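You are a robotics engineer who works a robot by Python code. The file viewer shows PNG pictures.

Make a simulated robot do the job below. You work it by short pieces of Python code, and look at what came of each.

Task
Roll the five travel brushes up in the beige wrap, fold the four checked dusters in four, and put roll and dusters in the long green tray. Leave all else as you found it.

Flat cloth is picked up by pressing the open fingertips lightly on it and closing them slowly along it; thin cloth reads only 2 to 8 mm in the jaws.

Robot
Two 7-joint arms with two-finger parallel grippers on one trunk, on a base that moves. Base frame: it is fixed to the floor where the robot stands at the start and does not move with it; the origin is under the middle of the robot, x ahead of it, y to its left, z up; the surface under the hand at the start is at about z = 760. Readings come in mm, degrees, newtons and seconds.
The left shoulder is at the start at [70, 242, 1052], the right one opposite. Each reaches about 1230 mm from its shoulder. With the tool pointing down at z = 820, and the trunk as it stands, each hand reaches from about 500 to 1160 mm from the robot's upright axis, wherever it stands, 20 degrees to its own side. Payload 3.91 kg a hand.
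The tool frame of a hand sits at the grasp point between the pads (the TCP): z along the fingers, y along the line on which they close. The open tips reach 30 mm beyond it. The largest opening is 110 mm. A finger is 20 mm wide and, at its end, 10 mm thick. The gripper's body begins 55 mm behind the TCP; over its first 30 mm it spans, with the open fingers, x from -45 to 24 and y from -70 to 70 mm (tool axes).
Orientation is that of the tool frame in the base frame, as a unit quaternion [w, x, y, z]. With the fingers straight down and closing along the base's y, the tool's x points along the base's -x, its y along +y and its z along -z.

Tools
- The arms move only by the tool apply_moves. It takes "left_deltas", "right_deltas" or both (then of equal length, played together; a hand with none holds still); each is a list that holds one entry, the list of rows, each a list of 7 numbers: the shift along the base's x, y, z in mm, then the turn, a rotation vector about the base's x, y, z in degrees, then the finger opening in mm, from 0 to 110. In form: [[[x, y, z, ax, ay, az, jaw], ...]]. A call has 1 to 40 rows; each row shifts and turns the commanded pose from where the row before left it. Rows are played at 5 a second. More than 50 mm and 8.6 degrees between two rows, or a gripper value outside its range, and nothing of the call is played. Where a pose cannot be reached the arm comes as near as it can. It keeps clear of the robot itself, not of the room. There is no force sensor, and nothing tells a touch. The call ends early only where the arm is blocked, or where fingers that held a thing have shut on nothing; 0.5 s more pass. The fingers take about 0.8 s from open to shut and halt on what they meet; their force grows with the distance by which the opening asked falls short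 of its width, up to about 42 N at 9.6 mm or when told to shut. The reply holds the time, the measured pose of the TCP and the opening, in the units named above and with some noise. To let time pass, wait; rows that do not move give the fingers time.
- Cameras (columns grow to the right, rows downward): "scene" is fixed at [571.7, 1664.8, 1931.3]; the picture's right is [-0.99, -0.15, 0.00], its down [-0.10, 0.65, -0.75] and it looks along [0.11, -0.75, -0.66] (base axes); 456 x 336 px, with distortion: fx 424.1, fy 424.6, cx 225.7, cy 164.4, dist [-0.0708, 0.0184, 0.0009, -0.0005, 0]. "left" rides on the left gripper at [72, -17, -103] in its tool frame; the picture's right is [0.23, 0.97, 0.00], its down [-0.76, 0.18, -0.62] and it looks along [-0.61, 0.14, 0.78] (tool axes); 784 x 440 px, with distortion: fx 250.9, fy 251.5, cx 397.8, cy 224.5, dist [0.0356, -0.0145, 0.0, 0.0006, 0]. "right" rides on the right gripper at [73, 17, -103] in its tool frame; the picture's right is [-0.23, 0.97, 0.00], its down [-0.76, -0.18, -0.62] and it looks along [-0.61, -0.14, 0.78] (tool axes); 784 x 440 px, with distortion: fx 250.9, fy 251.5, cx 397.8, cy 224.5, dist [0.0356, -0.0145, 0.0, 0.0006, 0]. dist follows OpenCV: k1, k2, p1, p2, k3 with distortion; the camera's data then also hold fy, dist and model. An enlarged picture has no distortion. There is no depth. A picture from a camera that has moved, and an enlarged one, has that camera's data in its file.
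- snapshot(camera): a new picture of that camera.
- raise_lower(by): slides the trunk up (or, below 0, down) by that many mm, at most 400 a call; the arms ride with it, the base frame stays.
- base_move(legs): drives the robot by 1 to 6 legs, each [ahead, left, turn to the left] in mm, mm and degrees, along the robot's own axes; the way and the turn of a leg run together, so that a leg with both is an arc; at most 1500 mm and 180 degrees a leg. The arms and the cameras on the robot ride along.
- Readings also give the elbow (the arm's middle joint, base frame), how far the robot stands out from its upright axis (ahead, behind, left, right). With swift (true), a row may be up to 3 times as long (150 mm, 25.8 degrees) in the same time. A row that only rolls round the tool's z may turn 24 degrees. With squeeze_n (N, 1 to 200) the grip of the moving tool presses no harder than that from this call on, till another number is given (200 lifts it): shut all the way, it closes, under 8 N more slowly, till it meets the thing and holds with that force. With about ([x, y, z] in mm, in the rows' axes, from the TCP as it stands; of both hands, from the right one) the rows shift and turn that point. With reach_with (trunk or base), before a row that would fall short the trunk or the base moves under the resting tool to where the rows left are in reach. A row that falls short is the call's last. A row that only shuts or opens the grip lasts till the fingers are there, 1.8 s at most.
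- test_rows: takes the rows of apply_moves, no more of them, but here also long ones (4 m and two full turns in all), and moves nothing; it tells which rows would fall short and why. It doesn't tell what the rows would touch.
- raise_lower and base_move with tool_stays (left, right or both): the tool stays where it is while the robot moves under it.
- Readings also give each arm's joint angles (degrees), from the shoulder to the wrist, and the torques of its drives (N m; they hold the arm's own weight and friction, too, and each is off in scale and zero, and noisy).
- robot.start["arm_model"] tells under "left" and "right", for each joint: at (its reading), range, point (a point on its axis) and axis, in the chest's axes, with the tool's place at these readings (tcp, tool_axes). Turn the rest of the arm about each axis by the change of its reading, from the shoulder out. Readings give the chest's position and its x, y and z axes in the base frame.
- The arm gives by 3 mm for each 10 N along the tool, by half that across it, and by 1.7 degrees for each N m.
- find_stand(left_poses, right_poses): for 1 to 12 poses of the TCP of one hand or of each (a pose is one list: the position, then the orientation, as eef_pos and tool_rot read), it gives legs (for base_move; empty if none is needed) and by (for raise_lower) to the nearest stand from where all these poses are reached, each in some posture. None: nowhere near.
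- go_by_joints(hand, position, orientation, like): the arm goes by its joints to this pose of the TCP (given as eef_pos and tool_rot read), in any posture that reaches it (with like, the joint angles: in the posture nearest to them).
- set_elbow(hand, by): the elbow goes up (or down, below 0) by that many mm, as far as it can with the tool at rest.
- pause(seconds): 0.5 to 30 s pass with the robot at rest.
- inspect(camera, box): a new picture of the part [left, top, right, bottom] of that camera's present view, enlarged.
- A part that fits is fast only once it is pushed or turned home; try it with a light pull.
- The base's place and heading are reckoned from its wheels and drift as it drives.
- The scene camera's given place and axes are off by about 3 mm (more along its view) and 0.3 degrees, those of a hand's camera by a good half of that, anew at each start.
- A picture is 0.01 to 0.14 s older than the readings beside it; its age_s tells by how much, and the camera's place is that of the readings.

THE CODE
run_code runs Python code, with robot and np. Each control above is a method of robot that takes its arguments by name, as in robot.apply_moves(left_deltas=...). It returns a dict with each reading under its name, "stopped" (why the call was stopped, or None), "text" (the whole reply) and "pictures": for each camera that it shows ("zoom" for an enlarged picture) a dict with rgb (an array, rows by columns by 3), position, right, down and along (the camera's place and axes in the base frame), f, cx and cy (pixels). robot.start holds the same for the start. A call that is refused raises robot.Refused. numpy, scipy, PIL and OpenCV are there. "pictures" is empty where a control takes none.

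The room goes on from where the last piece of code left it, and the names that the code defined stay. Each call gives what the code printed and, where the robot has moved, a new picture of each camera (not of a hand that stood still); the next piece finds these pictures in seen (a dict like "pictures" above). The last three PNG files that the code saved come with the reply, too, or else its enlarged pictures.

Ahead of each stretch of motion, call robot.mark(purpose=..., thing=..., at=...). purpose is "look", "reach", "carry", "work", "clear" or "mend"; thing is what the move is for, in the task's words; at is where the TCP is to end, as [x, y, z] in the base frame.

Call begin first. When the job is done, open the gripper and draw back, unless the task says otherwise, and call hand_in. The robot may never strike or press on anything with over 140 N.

Request:
begin()

```text
The code runs in /workdir/runs/start0.
time_s: 0.0
left_eef_pos: [459.0, 557.1, 981.1]
left_tool_rot: [0.0, 0.0, 1.0, 0.0]
left_width: 110.2
left_joint angles: [-20.2, 77.1, 45.0, 130.3, 95.9, -116.0, 34.4]
left_joint torques: [11.53, 46.14, 18.07, 1.26, -0.18, 0.29, 0.43]
left_elbow: [62.0, 775.0, 953.0]
right_eef_pos: [904.3, 23.3, 928.9]
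right_tool_rot: [0.0, 0.001, 1.0, -0.001]
right_width: 110.2
right_joint angles: [73.8, 11.6, -53.6, 75.4, 63.4, -115.6, 52.3]
right_joint torques: [59.21, -4.96, 13.29, 8.42, 0.09, -0.5, 0.4]
right_elbow: [591.0, -322.0, 923.0]
trunk travel left (down, up): [-497.0, 443.0]
robot x, y, heading: [-2.8, -1.3, -0.1]
stands out: [970.0, 270.0, 870.0, 420.0]
chest position: [8.6, 4.4, 1050.8]
chest axes: [[1.0, 0.0, -0.0081], [0.0, 1.0, -0.0042], [0.0081, 0.0042, 1.0]]
at 0 s; pictures: scene, right, left
```

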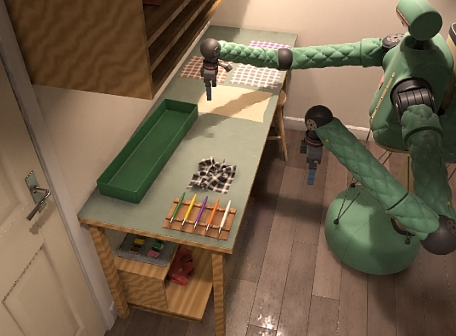

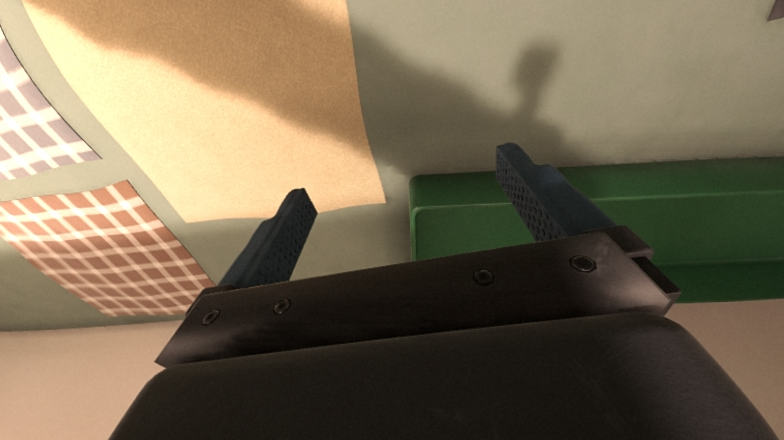

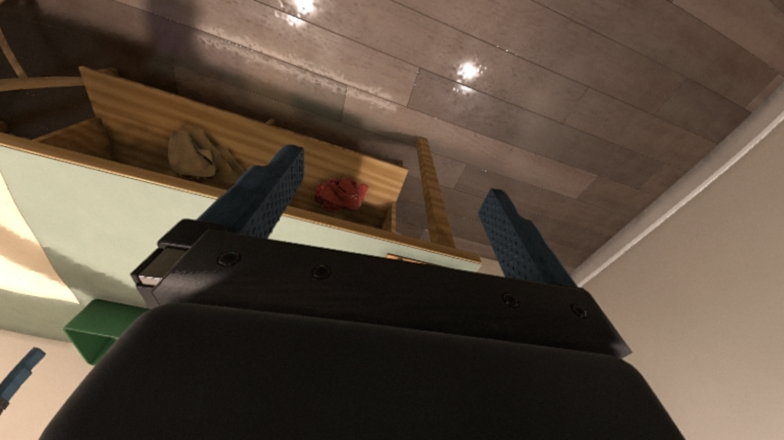

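```python
from PIL import Image
import cv2, json
def save(p,name):
    Image.fromarray(p['rgb']).save(name)
r=robot.inspect(camera='scene',box=[70,10,310,260]); 
z=r['pictures']['zoom']; print(z['rgb'].shape,{k:v for k,v in z.items() if k!='rgb'})
save(z,'a.png')
r=robot.inspect(camera='scene',box=[150,140,260,250]); save(r['pictures']['zoom'],'b.png')
r=robot.inspect(camera='scene',box=[170,20,310,130]); save(r['pictures']['zoom'],'c.png')
print(robot.start.keys()); print(robot.start['arm_model'])
print({k:{a:b for a,b in v.items() if a!='rgb'} for k,v in robot.start['pictures'].items()})
```

```text
(334, 456, 3) {'position': array([ 571.7, 1664.8, 1931.3]), 'right': array([-0.9888, -0.1492,  0.    ]), 'down': array([-0.098 ,  0.6499, -0.7536]), 'along': array([ 0.1124, -0.7452, -0.6573]), 'f': 558.0, 'cx': 276.0, 'cy': 206.8, 'age_s': 0.116}
dict_keys(['stopped', 'text', 'time_s', 'left_eef_pos', 'left_tool_rot', 'left_width', 'left_joint angles', 'left_joint torques', 'left_elbow', 'right_eef_pos', 'right_tool_rot', 'right_width', 'right_joint angles', 'right_joint torques', 'right_elbow', 'trunk travel left (down, up)', 'robot x, y, heading', 'stands out', 'chest position', 'chest axes', 'pictures', 'arm_model'])
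{'left': {'at': [-20.18, 77.09, 44.98, 130.3, 95.94, -116.0, 34.42], 'range': [[-66.0, 170.0], [-23.0, 147.0], [-147.0, 147.0], [2.0, 144.0], [-164.0, 164.0], [-115.0, 115.0], [-172.0, 172.0]], 'point': [[61.4, 151.4, 1.9], [61.4, 238.1, 2.2], [49.2, 396.4, -31.2], [54.0, 771.5, -94.0], [190.6, 721.1, -18.7], [439.8, 547.3, 132.9], [440.7, 547.8, 78.0]], 'axis': [[0.0, -1.0, -0.0042], [0.9414, 0.0015, -0.3373], [0.0754, -0.9756, 0.2063], [0.4329, -0.1543, -0.8881], [-0.7338, 0.5118, -0.4467], [-0.5655, -0.8246, -0.0159], [-0.0166, -0.0079, 0.9998]], 'slides': [False, False, False, False, False, False, False], 'tcp': [442.9, 548.8, -57.0], 'tool_axes': [[-0.9999, 0.0004, -0.0166], [0.0003, 1.0, 0.0079], [0.0166, 0.0079, -0.9998]]}, 'right': {'at': [73.75, 11.6, -53.57, 75.37, 63.44, -115.6, 52.31], 'range': [[-66.0, 170.0], [-23.0, 147.0], [-147.0, 147.0], [2.0, 144.0], [-164.0, 164.0], [-115.0, 115.0], [-172.0, 172.0]], 'point': [[61.4, -160.3, 0.6], [61.4, -246.9, 0.2], [214.4, -279.4, -43.2], [583.0, -325.9, -124.6], [700.9, -227.0, -67.9], [885.9, 14.0, 83.5], [886.8, 14.4, 28.5]], 'axis': [[0.0, -1.0, -0.0042], [-0.272, 0.004, -0.9623], [0.9427, -0.1999, -0.2673], [0.104, -0.5851, 0.8043], [0.5449, 0.71, 0.4461], [0.7907, -0.6121, 0.0085], [0.0163, 0.0072, -0.9998]], 'slides': [False, False, False, False, False, False, False], 'tcp': [889.0, 15.4, -106.5], 'tool_axes': [[-0.9999, 0.0009, -0.0163], [0.0008, 1.0, 0.0072], [0.0163, 0.0072, -0.9998]]}}
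{'scene': {'position': array([ 571.7, 1664.8, 1931.3]), 'right': array([-0.9888, -0.1492,  0.    ]), 'down': array([-0.098 ,  0.6499, -0.7536]), 'along': array([ 0.1124, -0.7452, -0.6573]), 'f': 424.1, 'cx': 225.7, 'cy': 164.4, 'fy': 424.6, 'dist': array([-0.0708,  0.0184,  0.0009, -0.0005,  0.    ]), 'model': 'radial', 'age_s': 0.116}, 'right': {'position': array([ 832.4,   39.6, 1032.7]), 'right': array([ 0.2286,  0.9735, -0.0021]), 'down': array([ 0.7609, -0.1773,  0.6241]), 'along': array([ 0.6073, -0.1443, -0.7813]), 'f': 250.9, 'cx': 397.8, 'cy': 224.5, 'fy': 251.5, 'dist': array([ 0.0356, -0.0145,  0.    ,  0.0006,  0.    ]), 'model': 'radial', 'age_s': 0.122}, 'left': {'position': array([ 386.9,  540.2, 1084.5]), 'right': array([-0.2262,  0.974 , -0.0019]), 'down': array([0.761 , 0.178 , 0.6238]), 'along': array([ 0.608 ,  0.1397, -0.7815]), 'f': 250.9, 'cx': 397.8, 'cy': 224.5, 'fy': 251.5, 'dist': array([ 0.0356, -0.0145,  0.    ,  0.0006,  0.    ]), 'model': 'radial', 'age_s': 0.106}}
at 0 s; pictures: a.png, b.png, c.png
```

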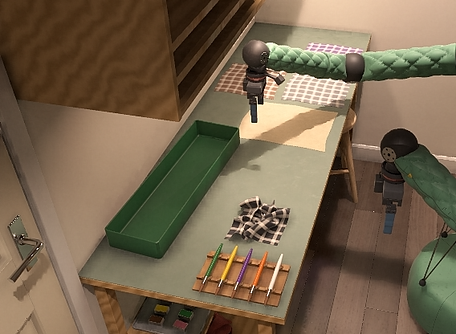

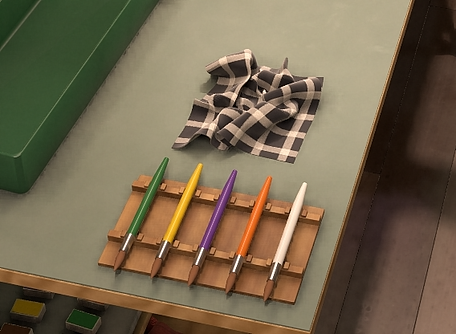

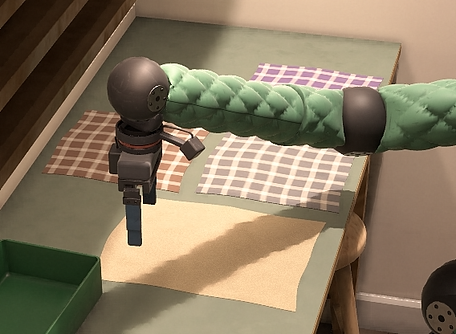

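```python
from scipy.spatial.transform import Rotation as R
def proj(p,P):
    P=np.asarray(P,float); d=P-p['position']
    zc=d@p['along']; x=d@p['right']/zc; y=d@p['down']/zc
    if 'dist' in p:
        k1,k2,p1,p2,k3=p['dist']; r2=x*x+y*y
        s=1+k1*r2+k2*r2**2+k3*r2**3
        x,y=x*s+2*p1*x*y+p2*(r2+2*x*x), y*s+p1*(r2+2*y*y)+2*p2*x*y
        bad=(r2>3.6)
    else: bad=np.zeros_like(zc,bool)
    u=p['f']*x+p['cx']; v=p.get('fy',p['f'])*y+p['cy']
    bad=bad|(zc<=0)
    return np.stack([np.where(bad,-1e3,u),np.where(bad,-1e3,v)],-1)
def ray(p,u,v):
    K=np.array([[p['f'],0,p['cx']],[0,p.get('fy',p['f']),p['cy']],[0,0,1.]])
    xy=cv2.undistortPoints(np.array([[[u,v]]],float),K,np.array(p.get('dist',np.zeros(5)),float))[0,0]
    d=p['along']+xy[0]*p['right']+xy[1]*p['down']; return d/np.linalg.norm(d)
def hit(p,u,v,z=760):
    d=ray(p,u,v); return p['position']+d*(z-p['position'][2])/d[2]
def tri(obs):
    A=np.zeros((3,3));b=np.zeros(3)
    for p,u,v in obs:
        d=ray(p,u,v);M=np.eye(3)-np.outer(d,d);A+=M;b+=M@p['position']
    X=np.linalg.solve(A,b)
    return X,[float(np.linalg.norm(np.cross(X-p['position'],ray(p,u,v)))) for p,u,v in obs]
def ortho(p,x0,x1,y0,y1,z=760,s=1.0,grid=50,name=None):
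    # picture: up = +x, left = +y
    xs=x1-(np.arange(int((x1-x0)*s))+.5)/s; ys=y1-(np.arange(int((y1-y0)*s))+.5)/s
    X,Y=np.meshgrid(xs,ys,indexing='ij')
    uv=proj(p,np.stack([X,Y,np.full_like(X,z)],-1)).astype(np.float32)
    im=cv2.remap(p['rgb'],uv[...,0],uv[...,1],cv2.INTER_CUBIC)
    if grid:
        im=np.ascontiguousarray(im); ov=im.copy()
        for x in range(int(np.ceil(x0/grid))*grid,int(x1)+1,grid):
            r=int((x1-x)*s); cv2.line(ov,(0,r),(im.shape[1],r),(0,255,255),1)
        for y in range(int(np.ceil(y0/grid))*grid,int(y1)+1,grid):
            c=int((y1-y)*s); cv2.line(ov,(c,0),(c,im.shape[0]),(0,255,255),1)
        im=cv2.addWeighted(ov,.3,im,.7,0)
        for x in range(int(np.ceil(x0/grid))*grid,int(x1)+1,grid):
            r=int((x1-x)*s); cv2.putText(im,str(x),(0,r-2),0,.38,(255,255,0),1)
        for y in range(int(np.ceil(y0/grid))*grid,int(y1)+1,grid):
            c=int((y1-y)*s); cv2.putText(im,str(y),(c+1,10),0,.36,(255,255,0),1)
    if name: Image.fromarray(im).save(name)
    return im
def zoom(cam,box):
    return robot.inspect(camera=cam,box=[int(b) for b in box])['pictures']['zoom']
def mosaic(x0,x1,y0,y1,z=760,s=1.0,grid=50,name=None,cam='scene',tile=76):
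    base=robot.snapshot(camera=cam)['pictures'][cam]
    xs=x1-(np.arange(int((x1-x0)*s))+.5)/s; ys=y1-(np.arange(int((y1-y0)*s))+.5)/s
    X,Y=np.meshgrid(xs,ys,indexing='ij'); P=np.stack([X,Y,np.full_like(X,z)],-1)
    uv=proj(base,P); H,W=base['rgb'].shape[:2]
    ok=(uv[...,0]>=0)&(uv[...,0]<W)&(uv[...,1]>=0)&(uv[...,1]<H)
    u0,v0=uv[ok].min(0); u1,v1=uv[ok].max(0)
    acc=np.zeros(X.shape+(3,)); wt=np.zeros(X.shape)
    tw=tile; th=tile*H/W
    for u in np.arange(u0-4,u1,tw*.85):
        for v in np.arange(v0-4,v1,th*.85):
            ua=min(max(u,0),W-tw); va=min(max(v,0),H-th)
            m=(uv[...,0]>=ua)&(uv[...,0]<ua+tw)&(uv[...,1]>=va)&(uv[...,1]<va+th)
            if not m.any(): continue
            p=zoom(cam,[ua,va,ua+tw,va+th]); q=proj(p,P).astype(np.float32); h,w=p['rgb'].shape[:2]
            ww=np.clip(np.minimum(np.minimum(q[...,0]-1,w-2-q[...,0]),np.minimum(q[...,1]-1,h-2-q[...,1])),0,30)
            acc+=cv2.remap(p['rgb'],q[...,0],q[...,1],cv2.INTER_CUBIC)*ww[...,None]; wt+=ww
    im=(acc/np.maximum(wt,1e-6)[...,None]).astype(np.uint8)
    return addgrid(im,x0,x1,y0,y1,s,grid,name)
def addgrid(im,x0,x1,y0,y1,s,grid,name):
    if grid:
        im=np.ascontiguousarray(im); ov=im.copy()
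        for x in range(int(np.ceil(x0/grid))*grid,int(x1)+1,grid):
            r=int((x1-x)*s); cv2.line(ov,(0,r),(im.shape[1],r),(0,255,255),1)
        for y in range(int(np.ceil(y0/grid))*grid,int(y1)+1,grid):
            c=int((y1-y)*s); cv2.line(ov,(c,0),(c,im.shape[0]),(0,255,255),1)
        im=cv2.addWeighted(ov,.3,im,.7,0)
        for x in range(int(np.ceil(x0/grid))*grid,int(x1)+1,grid):
            r=int((x1-x)*s); cv2.putText(im,str(x),(0,r-2),0,.38,(255,255,0),1)
        for y in range(int(np.ceil(y0/grid))*grid,int(y1)+1,grid):
            c=int((y1-y)*s); cv2.putText(im,str(y),(c+1,10),0,.36,(255,255,0),1)
    if name: Image.fromarray(im).save(name)
    return im
import time; t=time.time()
mosaic(450,1250,-1000,900,s=0.8,grid=100,name='a.png'); print(time.time()-t)
ortho(robot.start['pictures']['right'],550,1250,-600,600,s=1,grid=100,name='b.png');
```

```text
11.700557470321655
at 0 s; pictures: a.png, b.png
```

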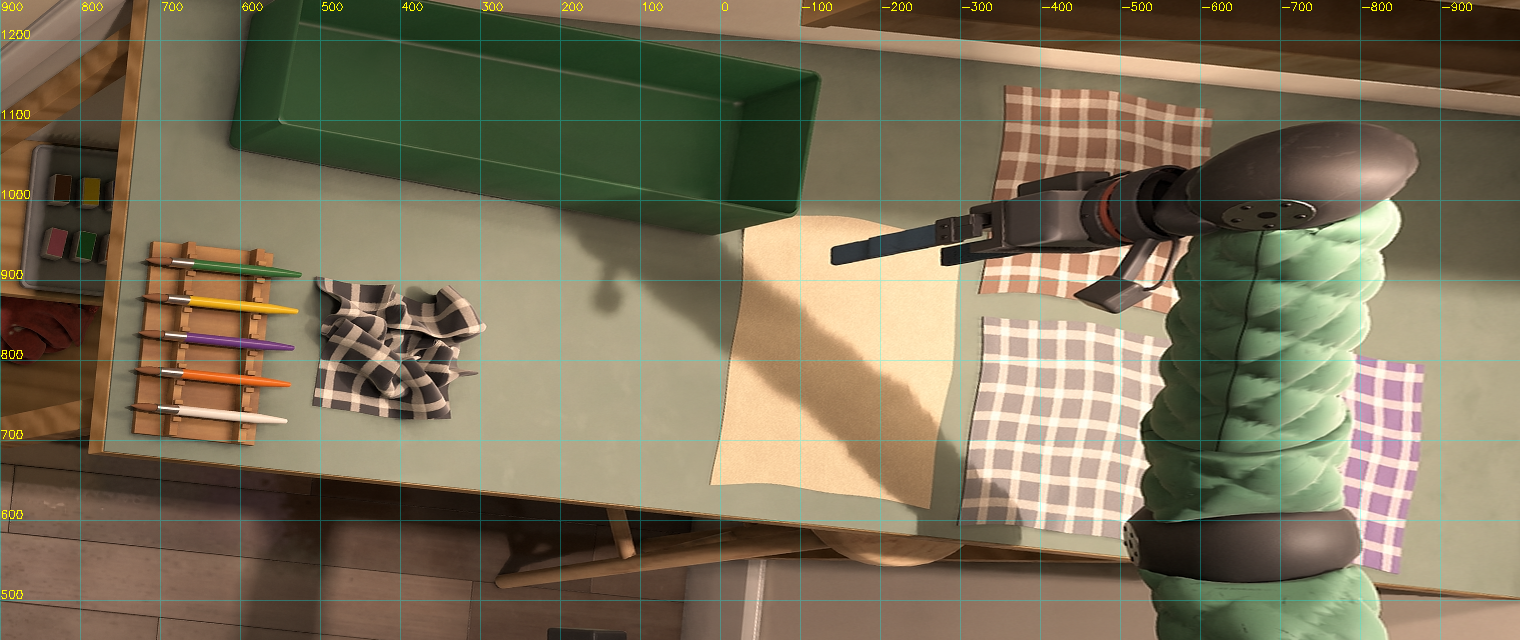

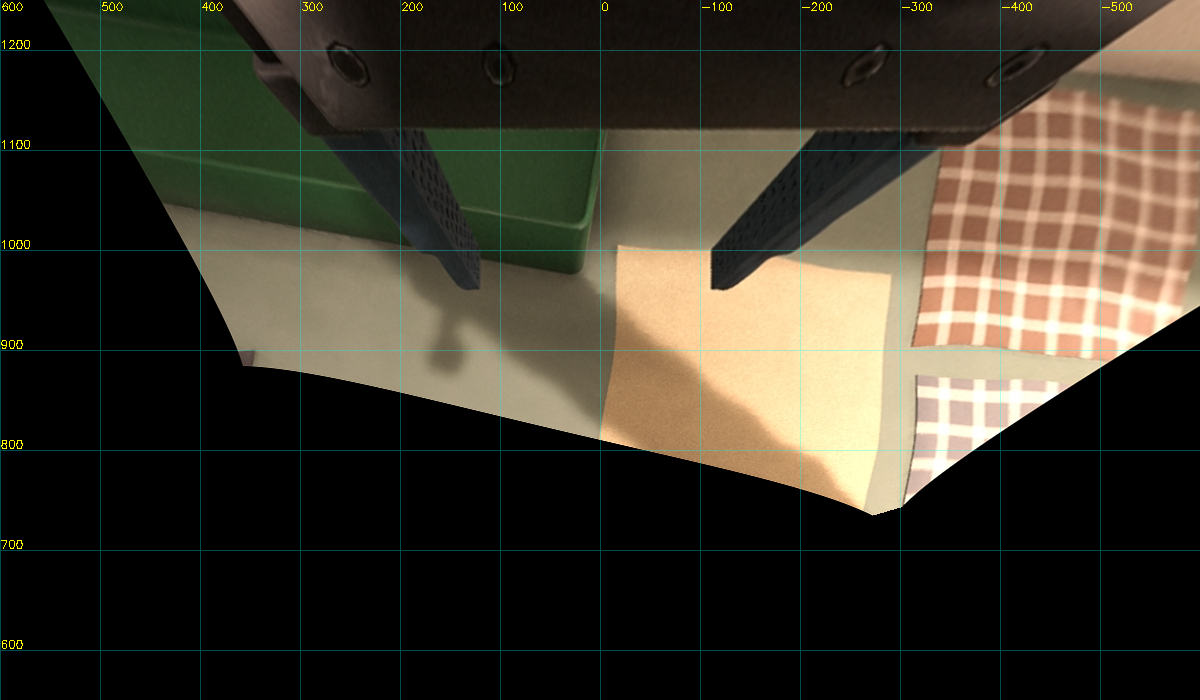

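```python
base=robot.snapshot(camera='scene')['pictures']['scene']
# stitched 3x enlargement of the whole scene picture
def big(cam='scene',k=3,box=None,tile=152):
    b=robot.snapshot(camera=cam)['pictures'][cam]; H,W=b['rgb'].shape[:2]
    if box is None: box=[0,0,W,H]
    U,V=np.meshgrid(box[0]+(np.arange(int((box[2]-box[0])*k))+.5)/k-.5, box[1]+(np.arange(int((box[3]-box[1])*k))+.5)/k-.5)
    K=np.array([[b['f'],0,b['cx']],[0,b['fy'],b['cy']],[0,0,1.]])
    xy=cv2.undistortPoints(np.stack([U,V],-1).reshape(-1,1,2),K,b['dist']).reshape(U.shape+(2,))
    P=b['position']+1000*(b['along']+xy[...,:1]*b['right']+xy[...,1:]*b['down'])
    acc=np.zeros(U.shape+(3,)); wt=np.zeros(U.shape); tw=tile; th=tile*H/W
    for u in np.arange(box[0],box[2],tw*.8):
        for v in np.arange(box[1],box[3],th*.8):
            ua=min(u,W-tw);va=min(v,H-th)
            p=zoom(cam,[ua,va,ua+tw,va+th]); q=proj(p,P).astype(np.float32); h,w=p['rgb'].shape[:2]
            ww=np.clip(np.minimum(np.minimum(q[...,0]-1,w-2-q[...,0]),np.minimum(q[...,1]-1,h-2-q[...,1])),0,30)
            acc+=cv2.remap(p['rgb'],q[...,0],q[...,1],cv2.INTER_CUBIC)*ww[...,None]; wt+=ww
    return (acc/np.maximum(wt,1e-6)[...,None]).astype(np.uint8)
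Image.fromarray(big()).save('a.png')
r=robot.snapshot(camera='right'); print(r['time_s'])
Image.fromarray(r['pictures']['right']['rgb']).resize((1568,880),Image.BICUBIC).save('b.png')
```

```text
Traceback (most recent call last):
  File "code3", line 20, in <module>
    r=robot.snapshot(camera='right'); print(r['time_s'])
                                            ~^^^^^^^^^^
KeyError: 'time_s'
at 0 s; pictures: a.png
```

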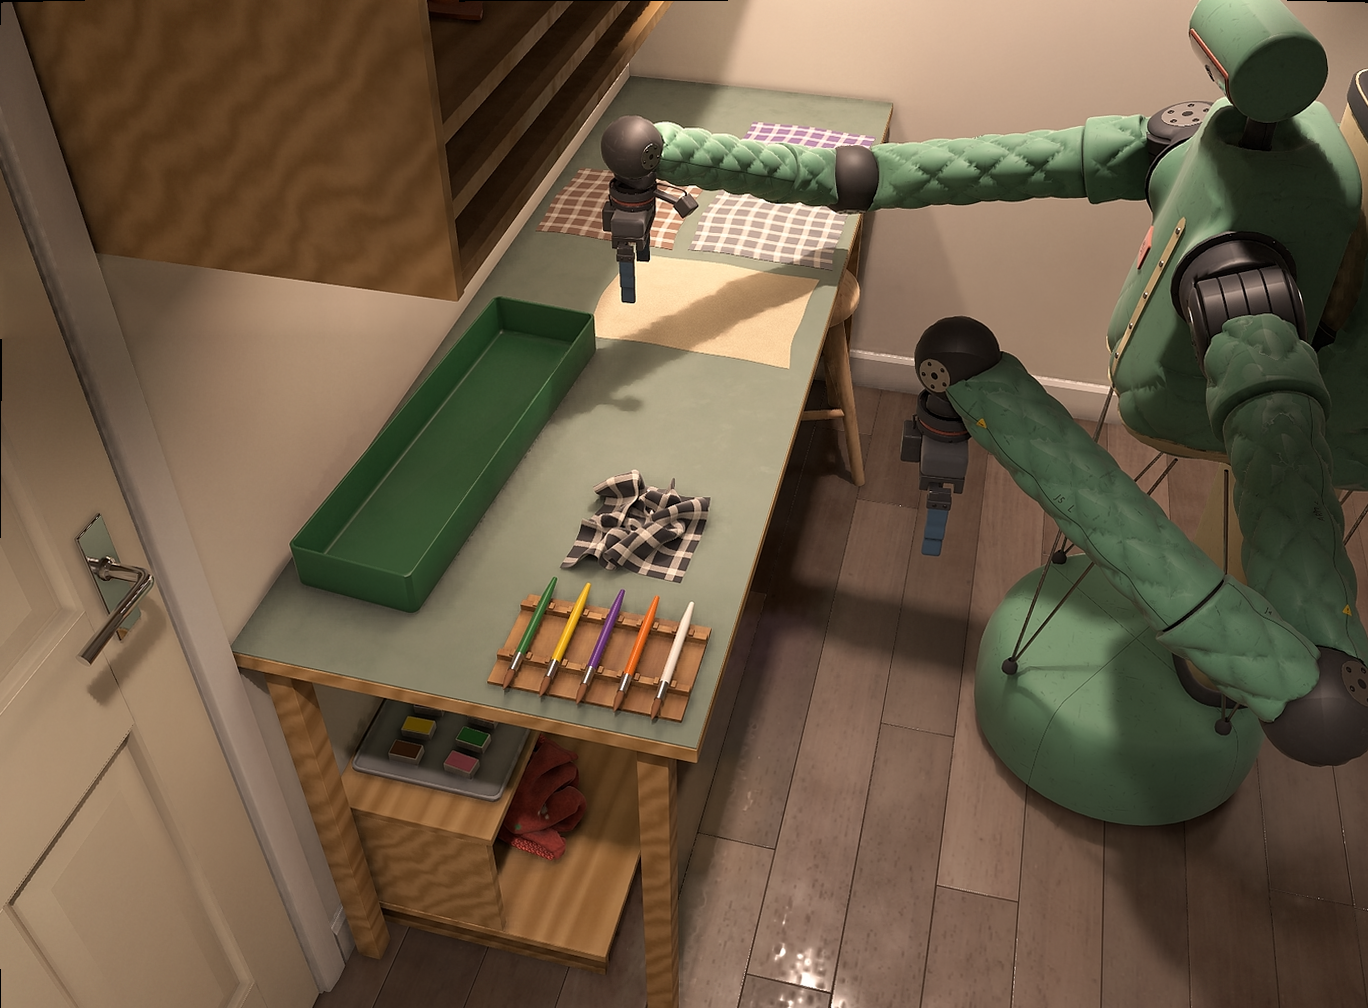

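```python
S=base; f3=lambda U,V:((U+.5)/3-.5,(V+.5)/3-.5)
for n,(U,V) in dict(FL=(697,749),BL=(233,648),BR=(631,76),FR=(892,103)).items(): print(n,hit(S,*f3(U,V)).round())
BL=hit(S,*f3(233,648));BR=hit(S,*f3(631,76))
t=(BL-BR)/np.linalg.norm(BL-BR); n=np.array([t[1],-t[0],0]); print(t,n,np.degrees(np.arctan2(t[0],t[1])))
def hitplane(p,u,v,P0,nn):
    d=ray(p,u,v); return p['position']+d*((P0-p['position'])@nn)/(d@nn)
for off in (0,20):
    c=hitplane(S,*f3(98,254),BL+off*n,n); print('cab wall corner',c.round(), 'front', hit(S,*f3(459,300),c[2]).round(), hit(S,*f3(672,0),c[2]).round())
for nme,(U,V) in dict(stoolleg=(859,484),skirt=(905,390),skirt2=(1100,422),leg=(375,955)).items(): print(nme,hit(S,*f3(U,V),0).round())
Rr=robot.start['pictures']['right']
print(tri([(S,*f3(538,231)),(Rr,130,180)]))
print(tri([(S,*f3(673,250)),(Rr,130,180)]))
print(tri([(S,*f3(690,252)),(Rr,103,158)]))
print(tri([(S,*f3(594,315)),(Rr,413,207)]))
print(tri([(S,*f3(595,348)),(Rr,411,178)]))
Image.fromarray(Rr['rgb']).resize((1568,880),Image.BICUBIC).save('b.png')
Image.fromarray(robot.start['pictures']['left']['rgb']).resize((1568,880),Image.BICUBIC).save('c.png')
```

```text
FL [685. 771. 760.]
BL [1275.  705.  760.]
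BR [ 1094. -1078.   760.]
FR [  502. -1023.   760.]
[0.10091506 0.99489504 0.        ] [ 0.99489504 -0.10091506  0.        ] 5.791866361632926
cab wall corner [1275.  709. 1320.] front [ 908.  741. 1320.] [ 835.  -26. 1320.]
cab wall corner [1293.  685. 1304.] front [ 917.  718. 1304.] [ 841.  -69. 1304.]
stoolleg [ 490. -624.    0.]
skirt [  389. -1012.     0.]
skirt2 [ -97. -953.    0.]
leg [1223.  689.   -0.]
(array([ 854.40575059,  342.61638319, 1213.44036629]), [90.20291286616563, 90.20291286616536])
(array([ 877.8443923 , -232.12455978,  816.68809734]), [11.629425337593435, 11.629425337593624])
(array([ 863.55582425, -328.03413048,  752.74544582]), [13.016396259770856, 13.016396259770817])
(array([956.51806048,  24.19118165, 842.18041612]), [5.983138368792602, 5.983138368792814])
(array([959.36084506,  23.73214784, 779.48083171]), [7.349630148330294, 7.349630148330444])
at 0 s; pictures: b.png, c.png
```

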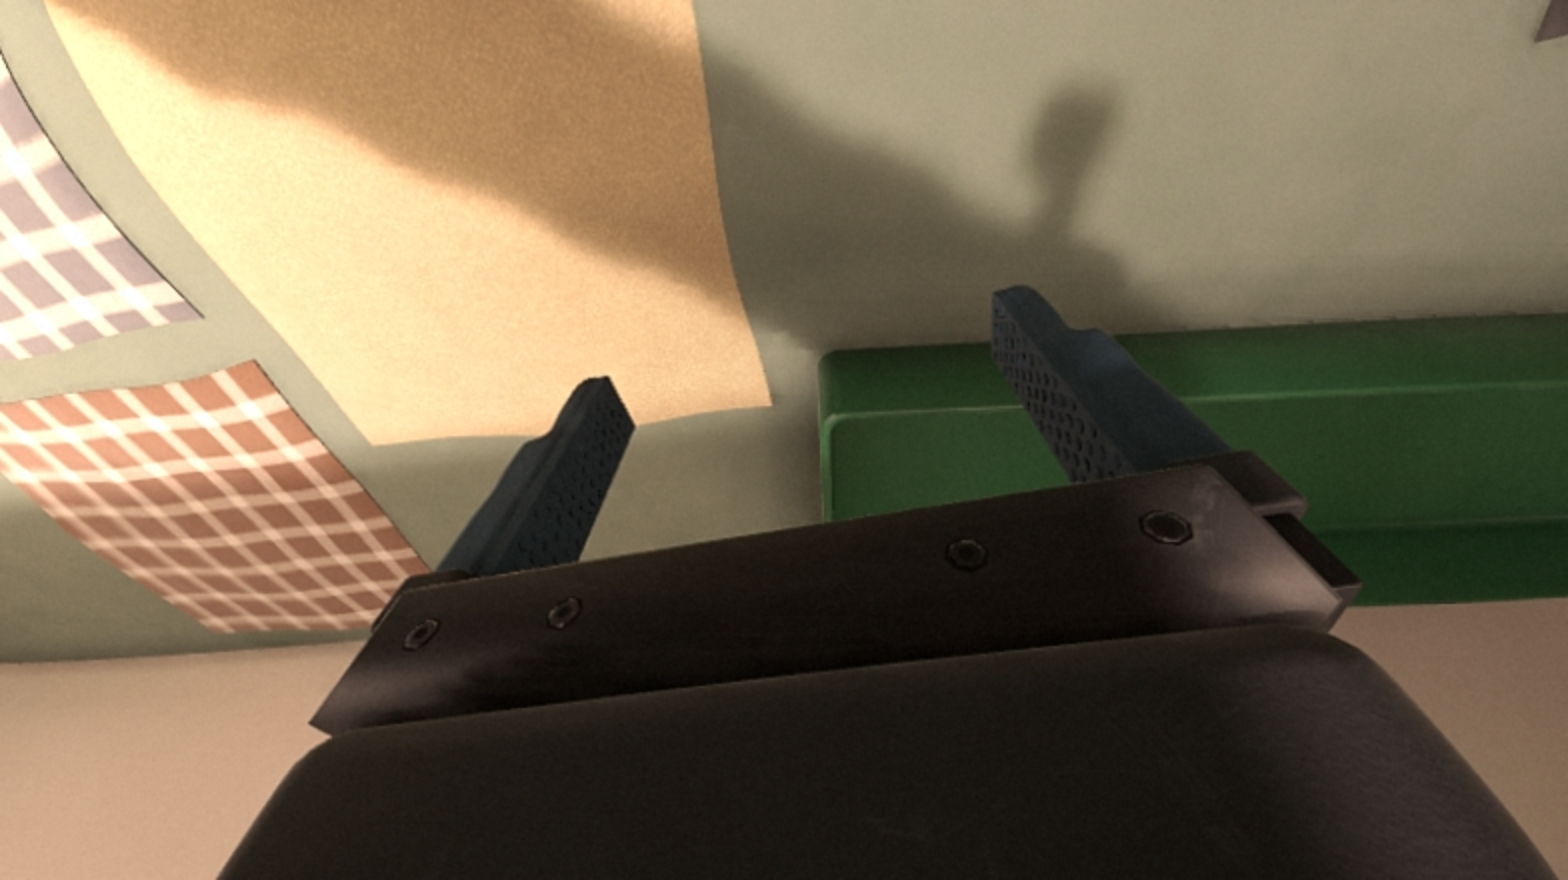

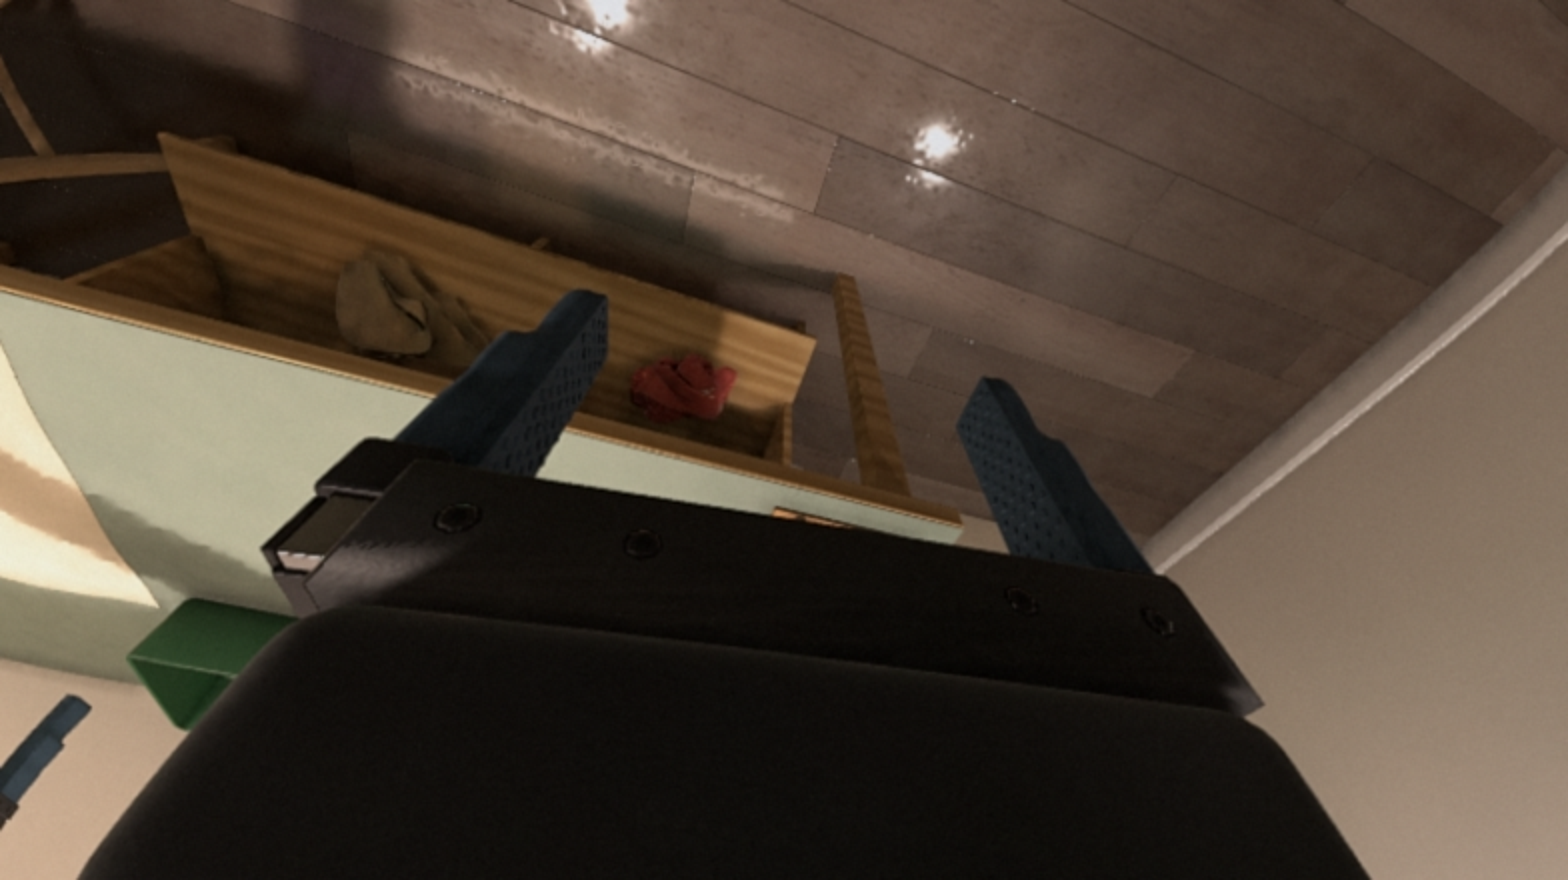

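```python
def Rq(q): return R.from_quat([q[1],q[2],q[3],q[0]])
def qR(r):
    q=r.as_quat(); return [float(q[3]),float(q[0]),float(q[1]),float(q[2])]
ST=robot.start
def tipcorners(st,h):
    p=np.array(st[h+'_eef_pos']); M=Rq(st[h+'_tool_rot']).as_matrix(); w=st[h+'_width']
    return np.array([p+M@np.array([sx*10,sy*(w/2+t),30]) for sy in(1,-1) for t in (10,0) for sx in (1,-1)])
ims=[]
for h in ('left','right'):
    c=tipcorners(ST,h); uv=proj(S,c).mean(0)
    p=zoom('scene',[uv[0]-38,uv[1]-32,uv[0]+38,uv[1]+24]); im=cv2.resize(p['rgb'],None,fx=2,fy=2,interpolation=cv2.INTER_CUBIC)
    q=proj(p,c); print(h,((q+.5)*2-.5).round(1).tolist())
    for a in q: cv2.circle(im,tuple(((a+.5)*2-.5).round().astype(int)),2,(255,0,0),-1)
    ims.append(im); globals()['Z'+h]=p
Image.fromarray(np.hstack(ims)).save('a.png')
p=zoom('scene',[160,186,240,245]); ZB=p
p2=zoom('scene',[175,145,251,201]); ZD=p2
Image.fromarray(np.hstack([cv2.resize(a['rgb'][:330],None,fx=2,fy=2,interpolation=cv2.INTER_CUBIC) for a in (p,p2)])).save('b.png')
ims=[]
for h in ('left','right'):
    p=ST['pictures'][h]; im=cv2.resize(p['rgb'],None,fx=2,fy=2,interpolation=cv2.INTER_CUBIC)
    for a in proj(p,tipcorners(ST,h)): cv2.circle(im,tuple(((a+.5)*2-.5).round().astype(int)),2,(255,0,0),-1)
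    ims.append(im[200:600,300:1300])
Image.fromarray(np.vstack(ims)).save('c.png')
```

```text
left [[488.8, 541.8], [416.5, 534.3], [488.9, 517.3], [417.0, 509.9], [489.9, 241.6], [422.3, 235.1], [489.8, 263.3], [421.9, 256.7]]
right [[456.3, 479.4], [404.1, 475.0], [461.1, 465.1], [409.2, 460.7], [516.8, 301.3], [467.1, 297.4], [512.4, 314.4], [462.5, 310.4]]
at 0 s; pictures: a.png, b.png, c.png
```

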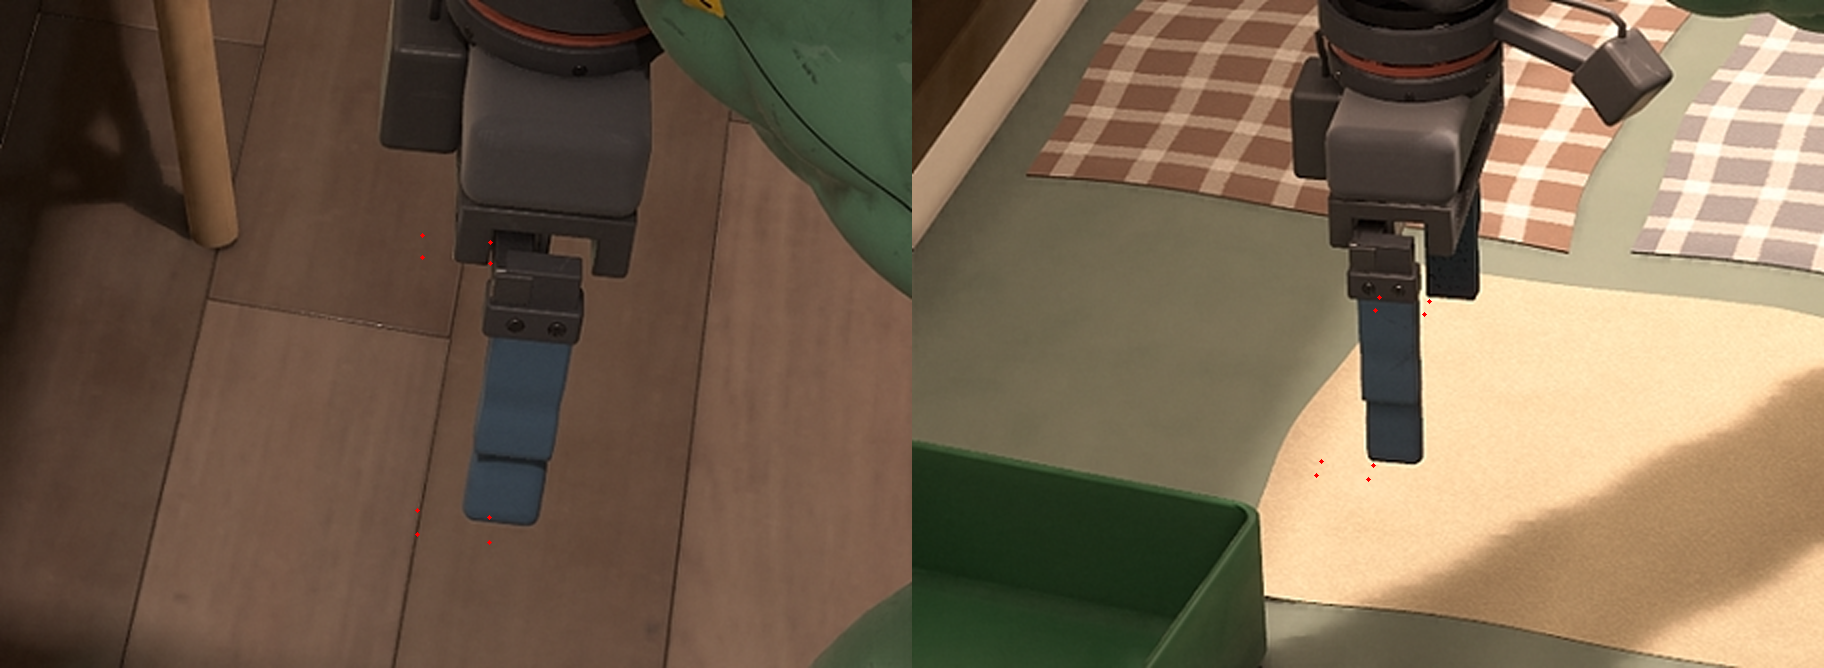

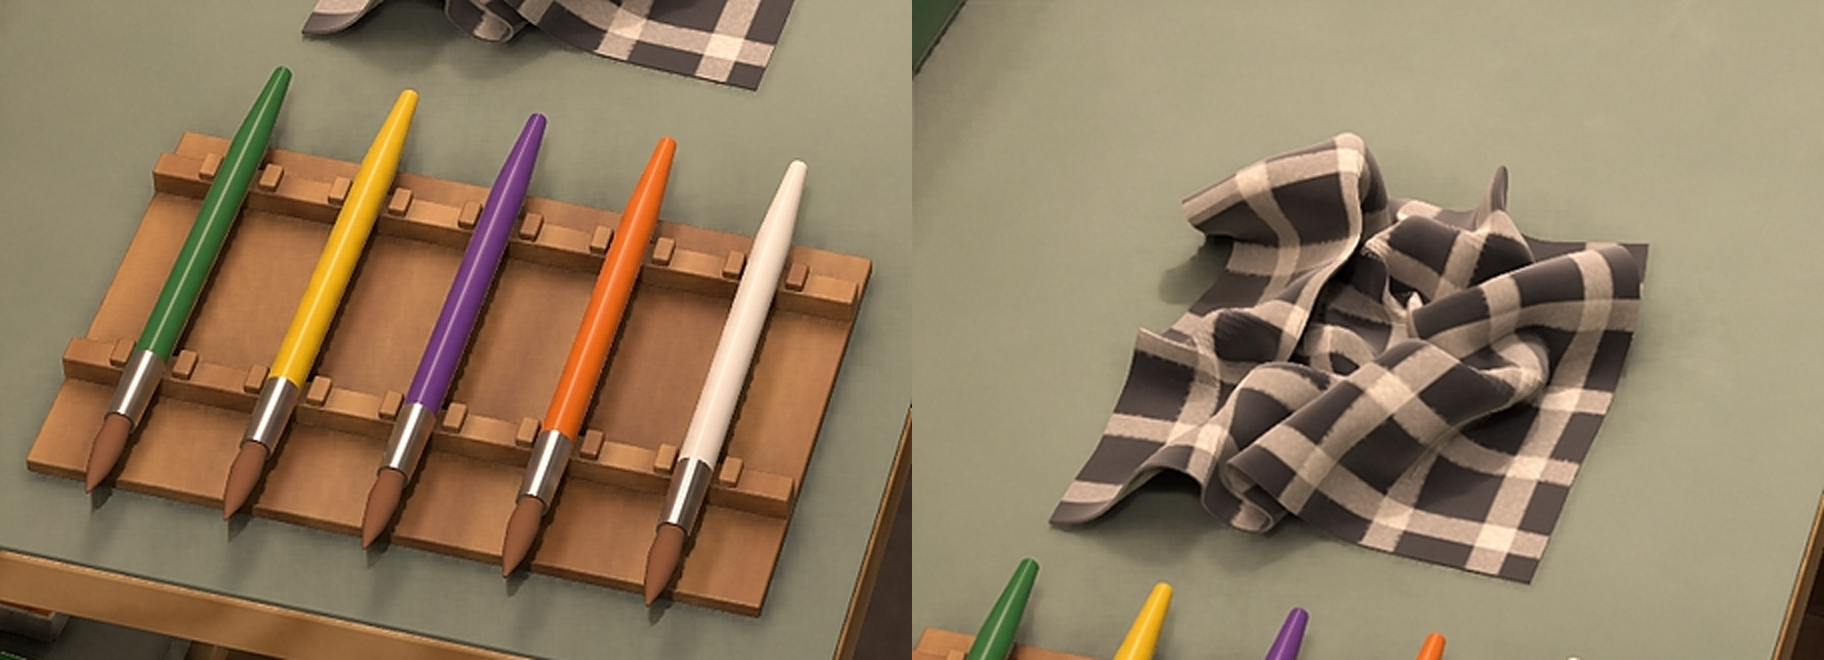

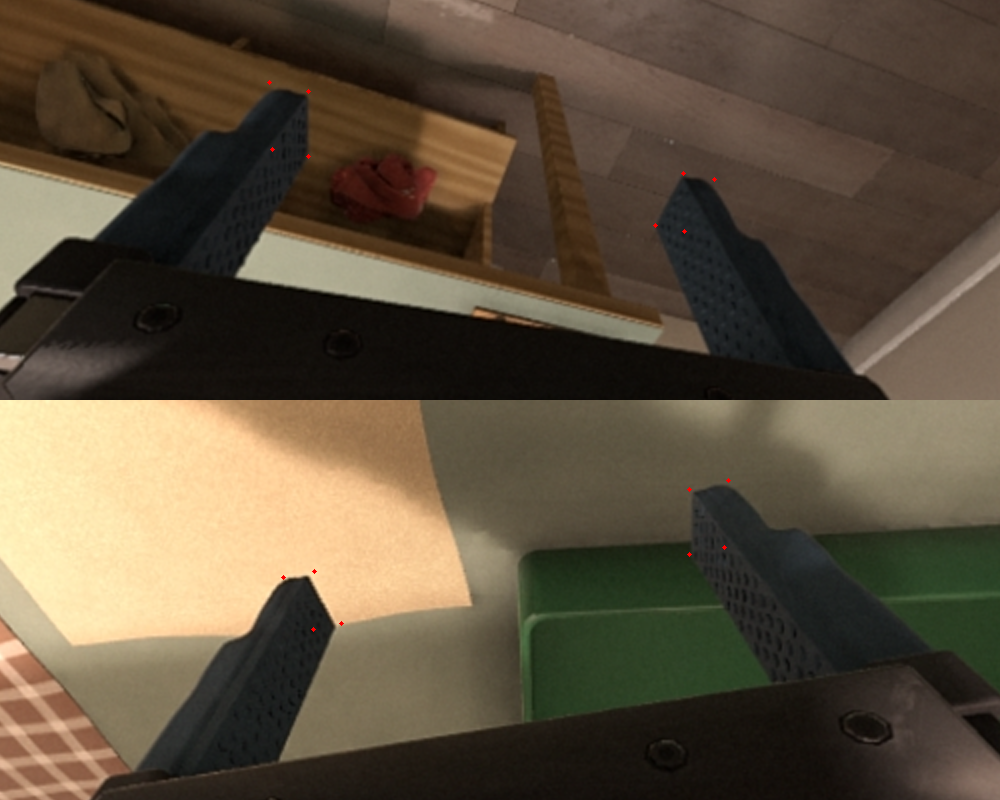

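```python
from scipy.optimize import least_squares
SC=dict(rv=np.zeros(3),dp=np.zeros(3))
def fixs(p,rv=None,dp=None):
    rv=SC['rv'] if rv is None else rv; dp=SC['dp'] if dp is None else dp
    q=dict(p); M=R.from_rotvec(rv,degrees=True).as_matrix()
    for k in('right','down','along'): q[k]=M@p[k]
    q['position']=p['position']+dp; return q
cl=tipcorners(ST,'left'); cr=tipcorners(ST,'right')
OBS=[(Zleft,cl[:2].mean(0),proj(Zleft,cl[:2].mean(0))+np.array([48.5,-13])/2),
     (Zright,cr[:2].mean(0),proj(Zright,cr[:2].mean(0))+np.array([52,-12.5])/2),
     (Zright,cr[6:].mean(0),proj(Zright,cr[6:].mean(0))+np.array([53.5,-13])/2)]
def res(x): return np.concatenate([(proj(fixs(p,x[:3],x[3:]),P)-uv)/1.5 for p,P,uv in OBS]+[x[:3]/.3,x[3:]/3])
o=least_squares(res,np.zeros(6)); print(o.x.round(2),o.fun.round(1)); SC['rv']=o.x[:3];SC['dp']=o.x[3:]
Sf=fixs(S)
C={n:hit(Sf,*f3(U,V)) for n,(U,V) in dict(FL=(697,749),BL=(233,648),BR=(631,76),FR=(892,103)).items()}
print({k:v.round() for k,v in C.items()}); d=C['FL']-C['FR']; print(np.degrees(np.arctan2(d[0],d[1])))
print(tri([(Sf,*f3(690,252)),(Rr,102,158.5)]),tri([(Sf,*f3(673,250)),(Rr,127.5,179.5)]),tri([(Sf,*f3(594,315)),(Rr,413,207)]))
TH=-5.4; T=R.from_euler('z',TH,degrees=True); TM=T.as_matrix()
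tob=lambda p: TM@np.asarray(p,float)
tot=lambda p: TM.T@np.asarray(p,float)
def camT(p,scene=False):
    q=fixs(p) if scene else dict(p)
    for k in('position','right','down','along'): q[k]=TM.T@q[k]
    return q
def snap(cam): return camT(robot.snapshot(camera=cam)['pictures'][cam],cam=='scene')
def zoom(cam,box): return camT(robot.inspect(camera=cam,box=[int(b) for b in box])['pictures']['zoom'],cam=='scene')
def mosaic(x0,x1,y0,y1,z=760,s=1.0,grid=50,name=None,cam='scene',tile=76):
    base=snap(cam)
    xs=x1-(np.arange(int((x1-x0)*s))+.5)/s; ys=y1-(np.arange(int((y1-y0)*s))+.5)/s
    X,Y=np.meshgrid(xs,ys,indexing='ij'); P=np.stack([X,Y,np.full_like(X,z)],-1)
    uv=proj(base,P); H,W=base['rgb'].shape[:2]
    ok=(uv[...,0]>=0)&(uv[...,0]<W)&(uv[...,1]>=0)&(uv[...,1]<H)
    u0,v0=uv[ok].min(0); u1,v1=uv[ok].max(0)
    acc=np.zeros(X.shape+(3,)); wt=np.zeros(X.shape)
    tw=tile; th=tile*H/W
    for u in np.arange(u0-4,u1,tw*.85):
        for v in np.arange(v0-4,v1,th*.85):
            ua=min(max(u,0),W-tw); va=min(max(v,0),H-th)
            m=(uv[...,0]>=ua)&(uv[...,0]<ua+tw)&(uv[...,1]>=va)&(uv[...,1]<va+th)
            if not m.any(): continue
            p=zoom(cam,[ua,va,ua+tw,va+th]); q=proj(p,P).astype(np.float32); h,w=p['rgb'].shape[:2]
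            ww=np.clip(np.minimum(np.minimum(q[...,0]-1,w-2-q[...,0]),np.minimum(q[...,1]-1,h-2-q[...,1])),0,30)
            acc+=cv2.remap(p['rgb'],q[...,0],q[...,1],cv2.INTER_CUBIC)*ww[...,None]; wt+=ww
    im=(acc/np.maximum(wt,1e-6)[...,None]).astype(np.uint8)
    return addgrid(im,x0,x1,y0,y1,s,grid,name)
mosaic(550,1250,-1000,900,s=0.9,grid=100,name='a.png');
ortho(camT(Rr),700,1250,-600,600,s=1.2,grid=100,name='b.png');
mosaic(620,950,350,880,z=780,s=2.5,grid=50,name='c.png');
```

```text
[ 0.15 -0.23  0.52  0.07  2.16  0.07] [ 0.4  0.3 -0.1 -0.3 -0.5 -0.   0.5 -0.8  1.7  0.   0.7  0. ]
{'FL': array([697., 778., 760.]), 'BL': array([1288.,  717.,  760.]), 'BR': array([ 1121., -1056.,   760.]), 'FR': array([  532., -1002.,   760.])}
5.316245862562442
(array([ 878.71583375, -351.79335666,  732.72836445]), [0.7163647954262866, 0.716364795426525]) (array([ 904.34678142, -316.86068915,  755.16748368]), [0.6271367210755674, 0.6271367210757552]) (array([973.82695163,  21.41297286, 827.67651732]), [0.1588889886701981, 0.1588889886700049])
at 0 s; pictures: a.png, b.png, c.png
```

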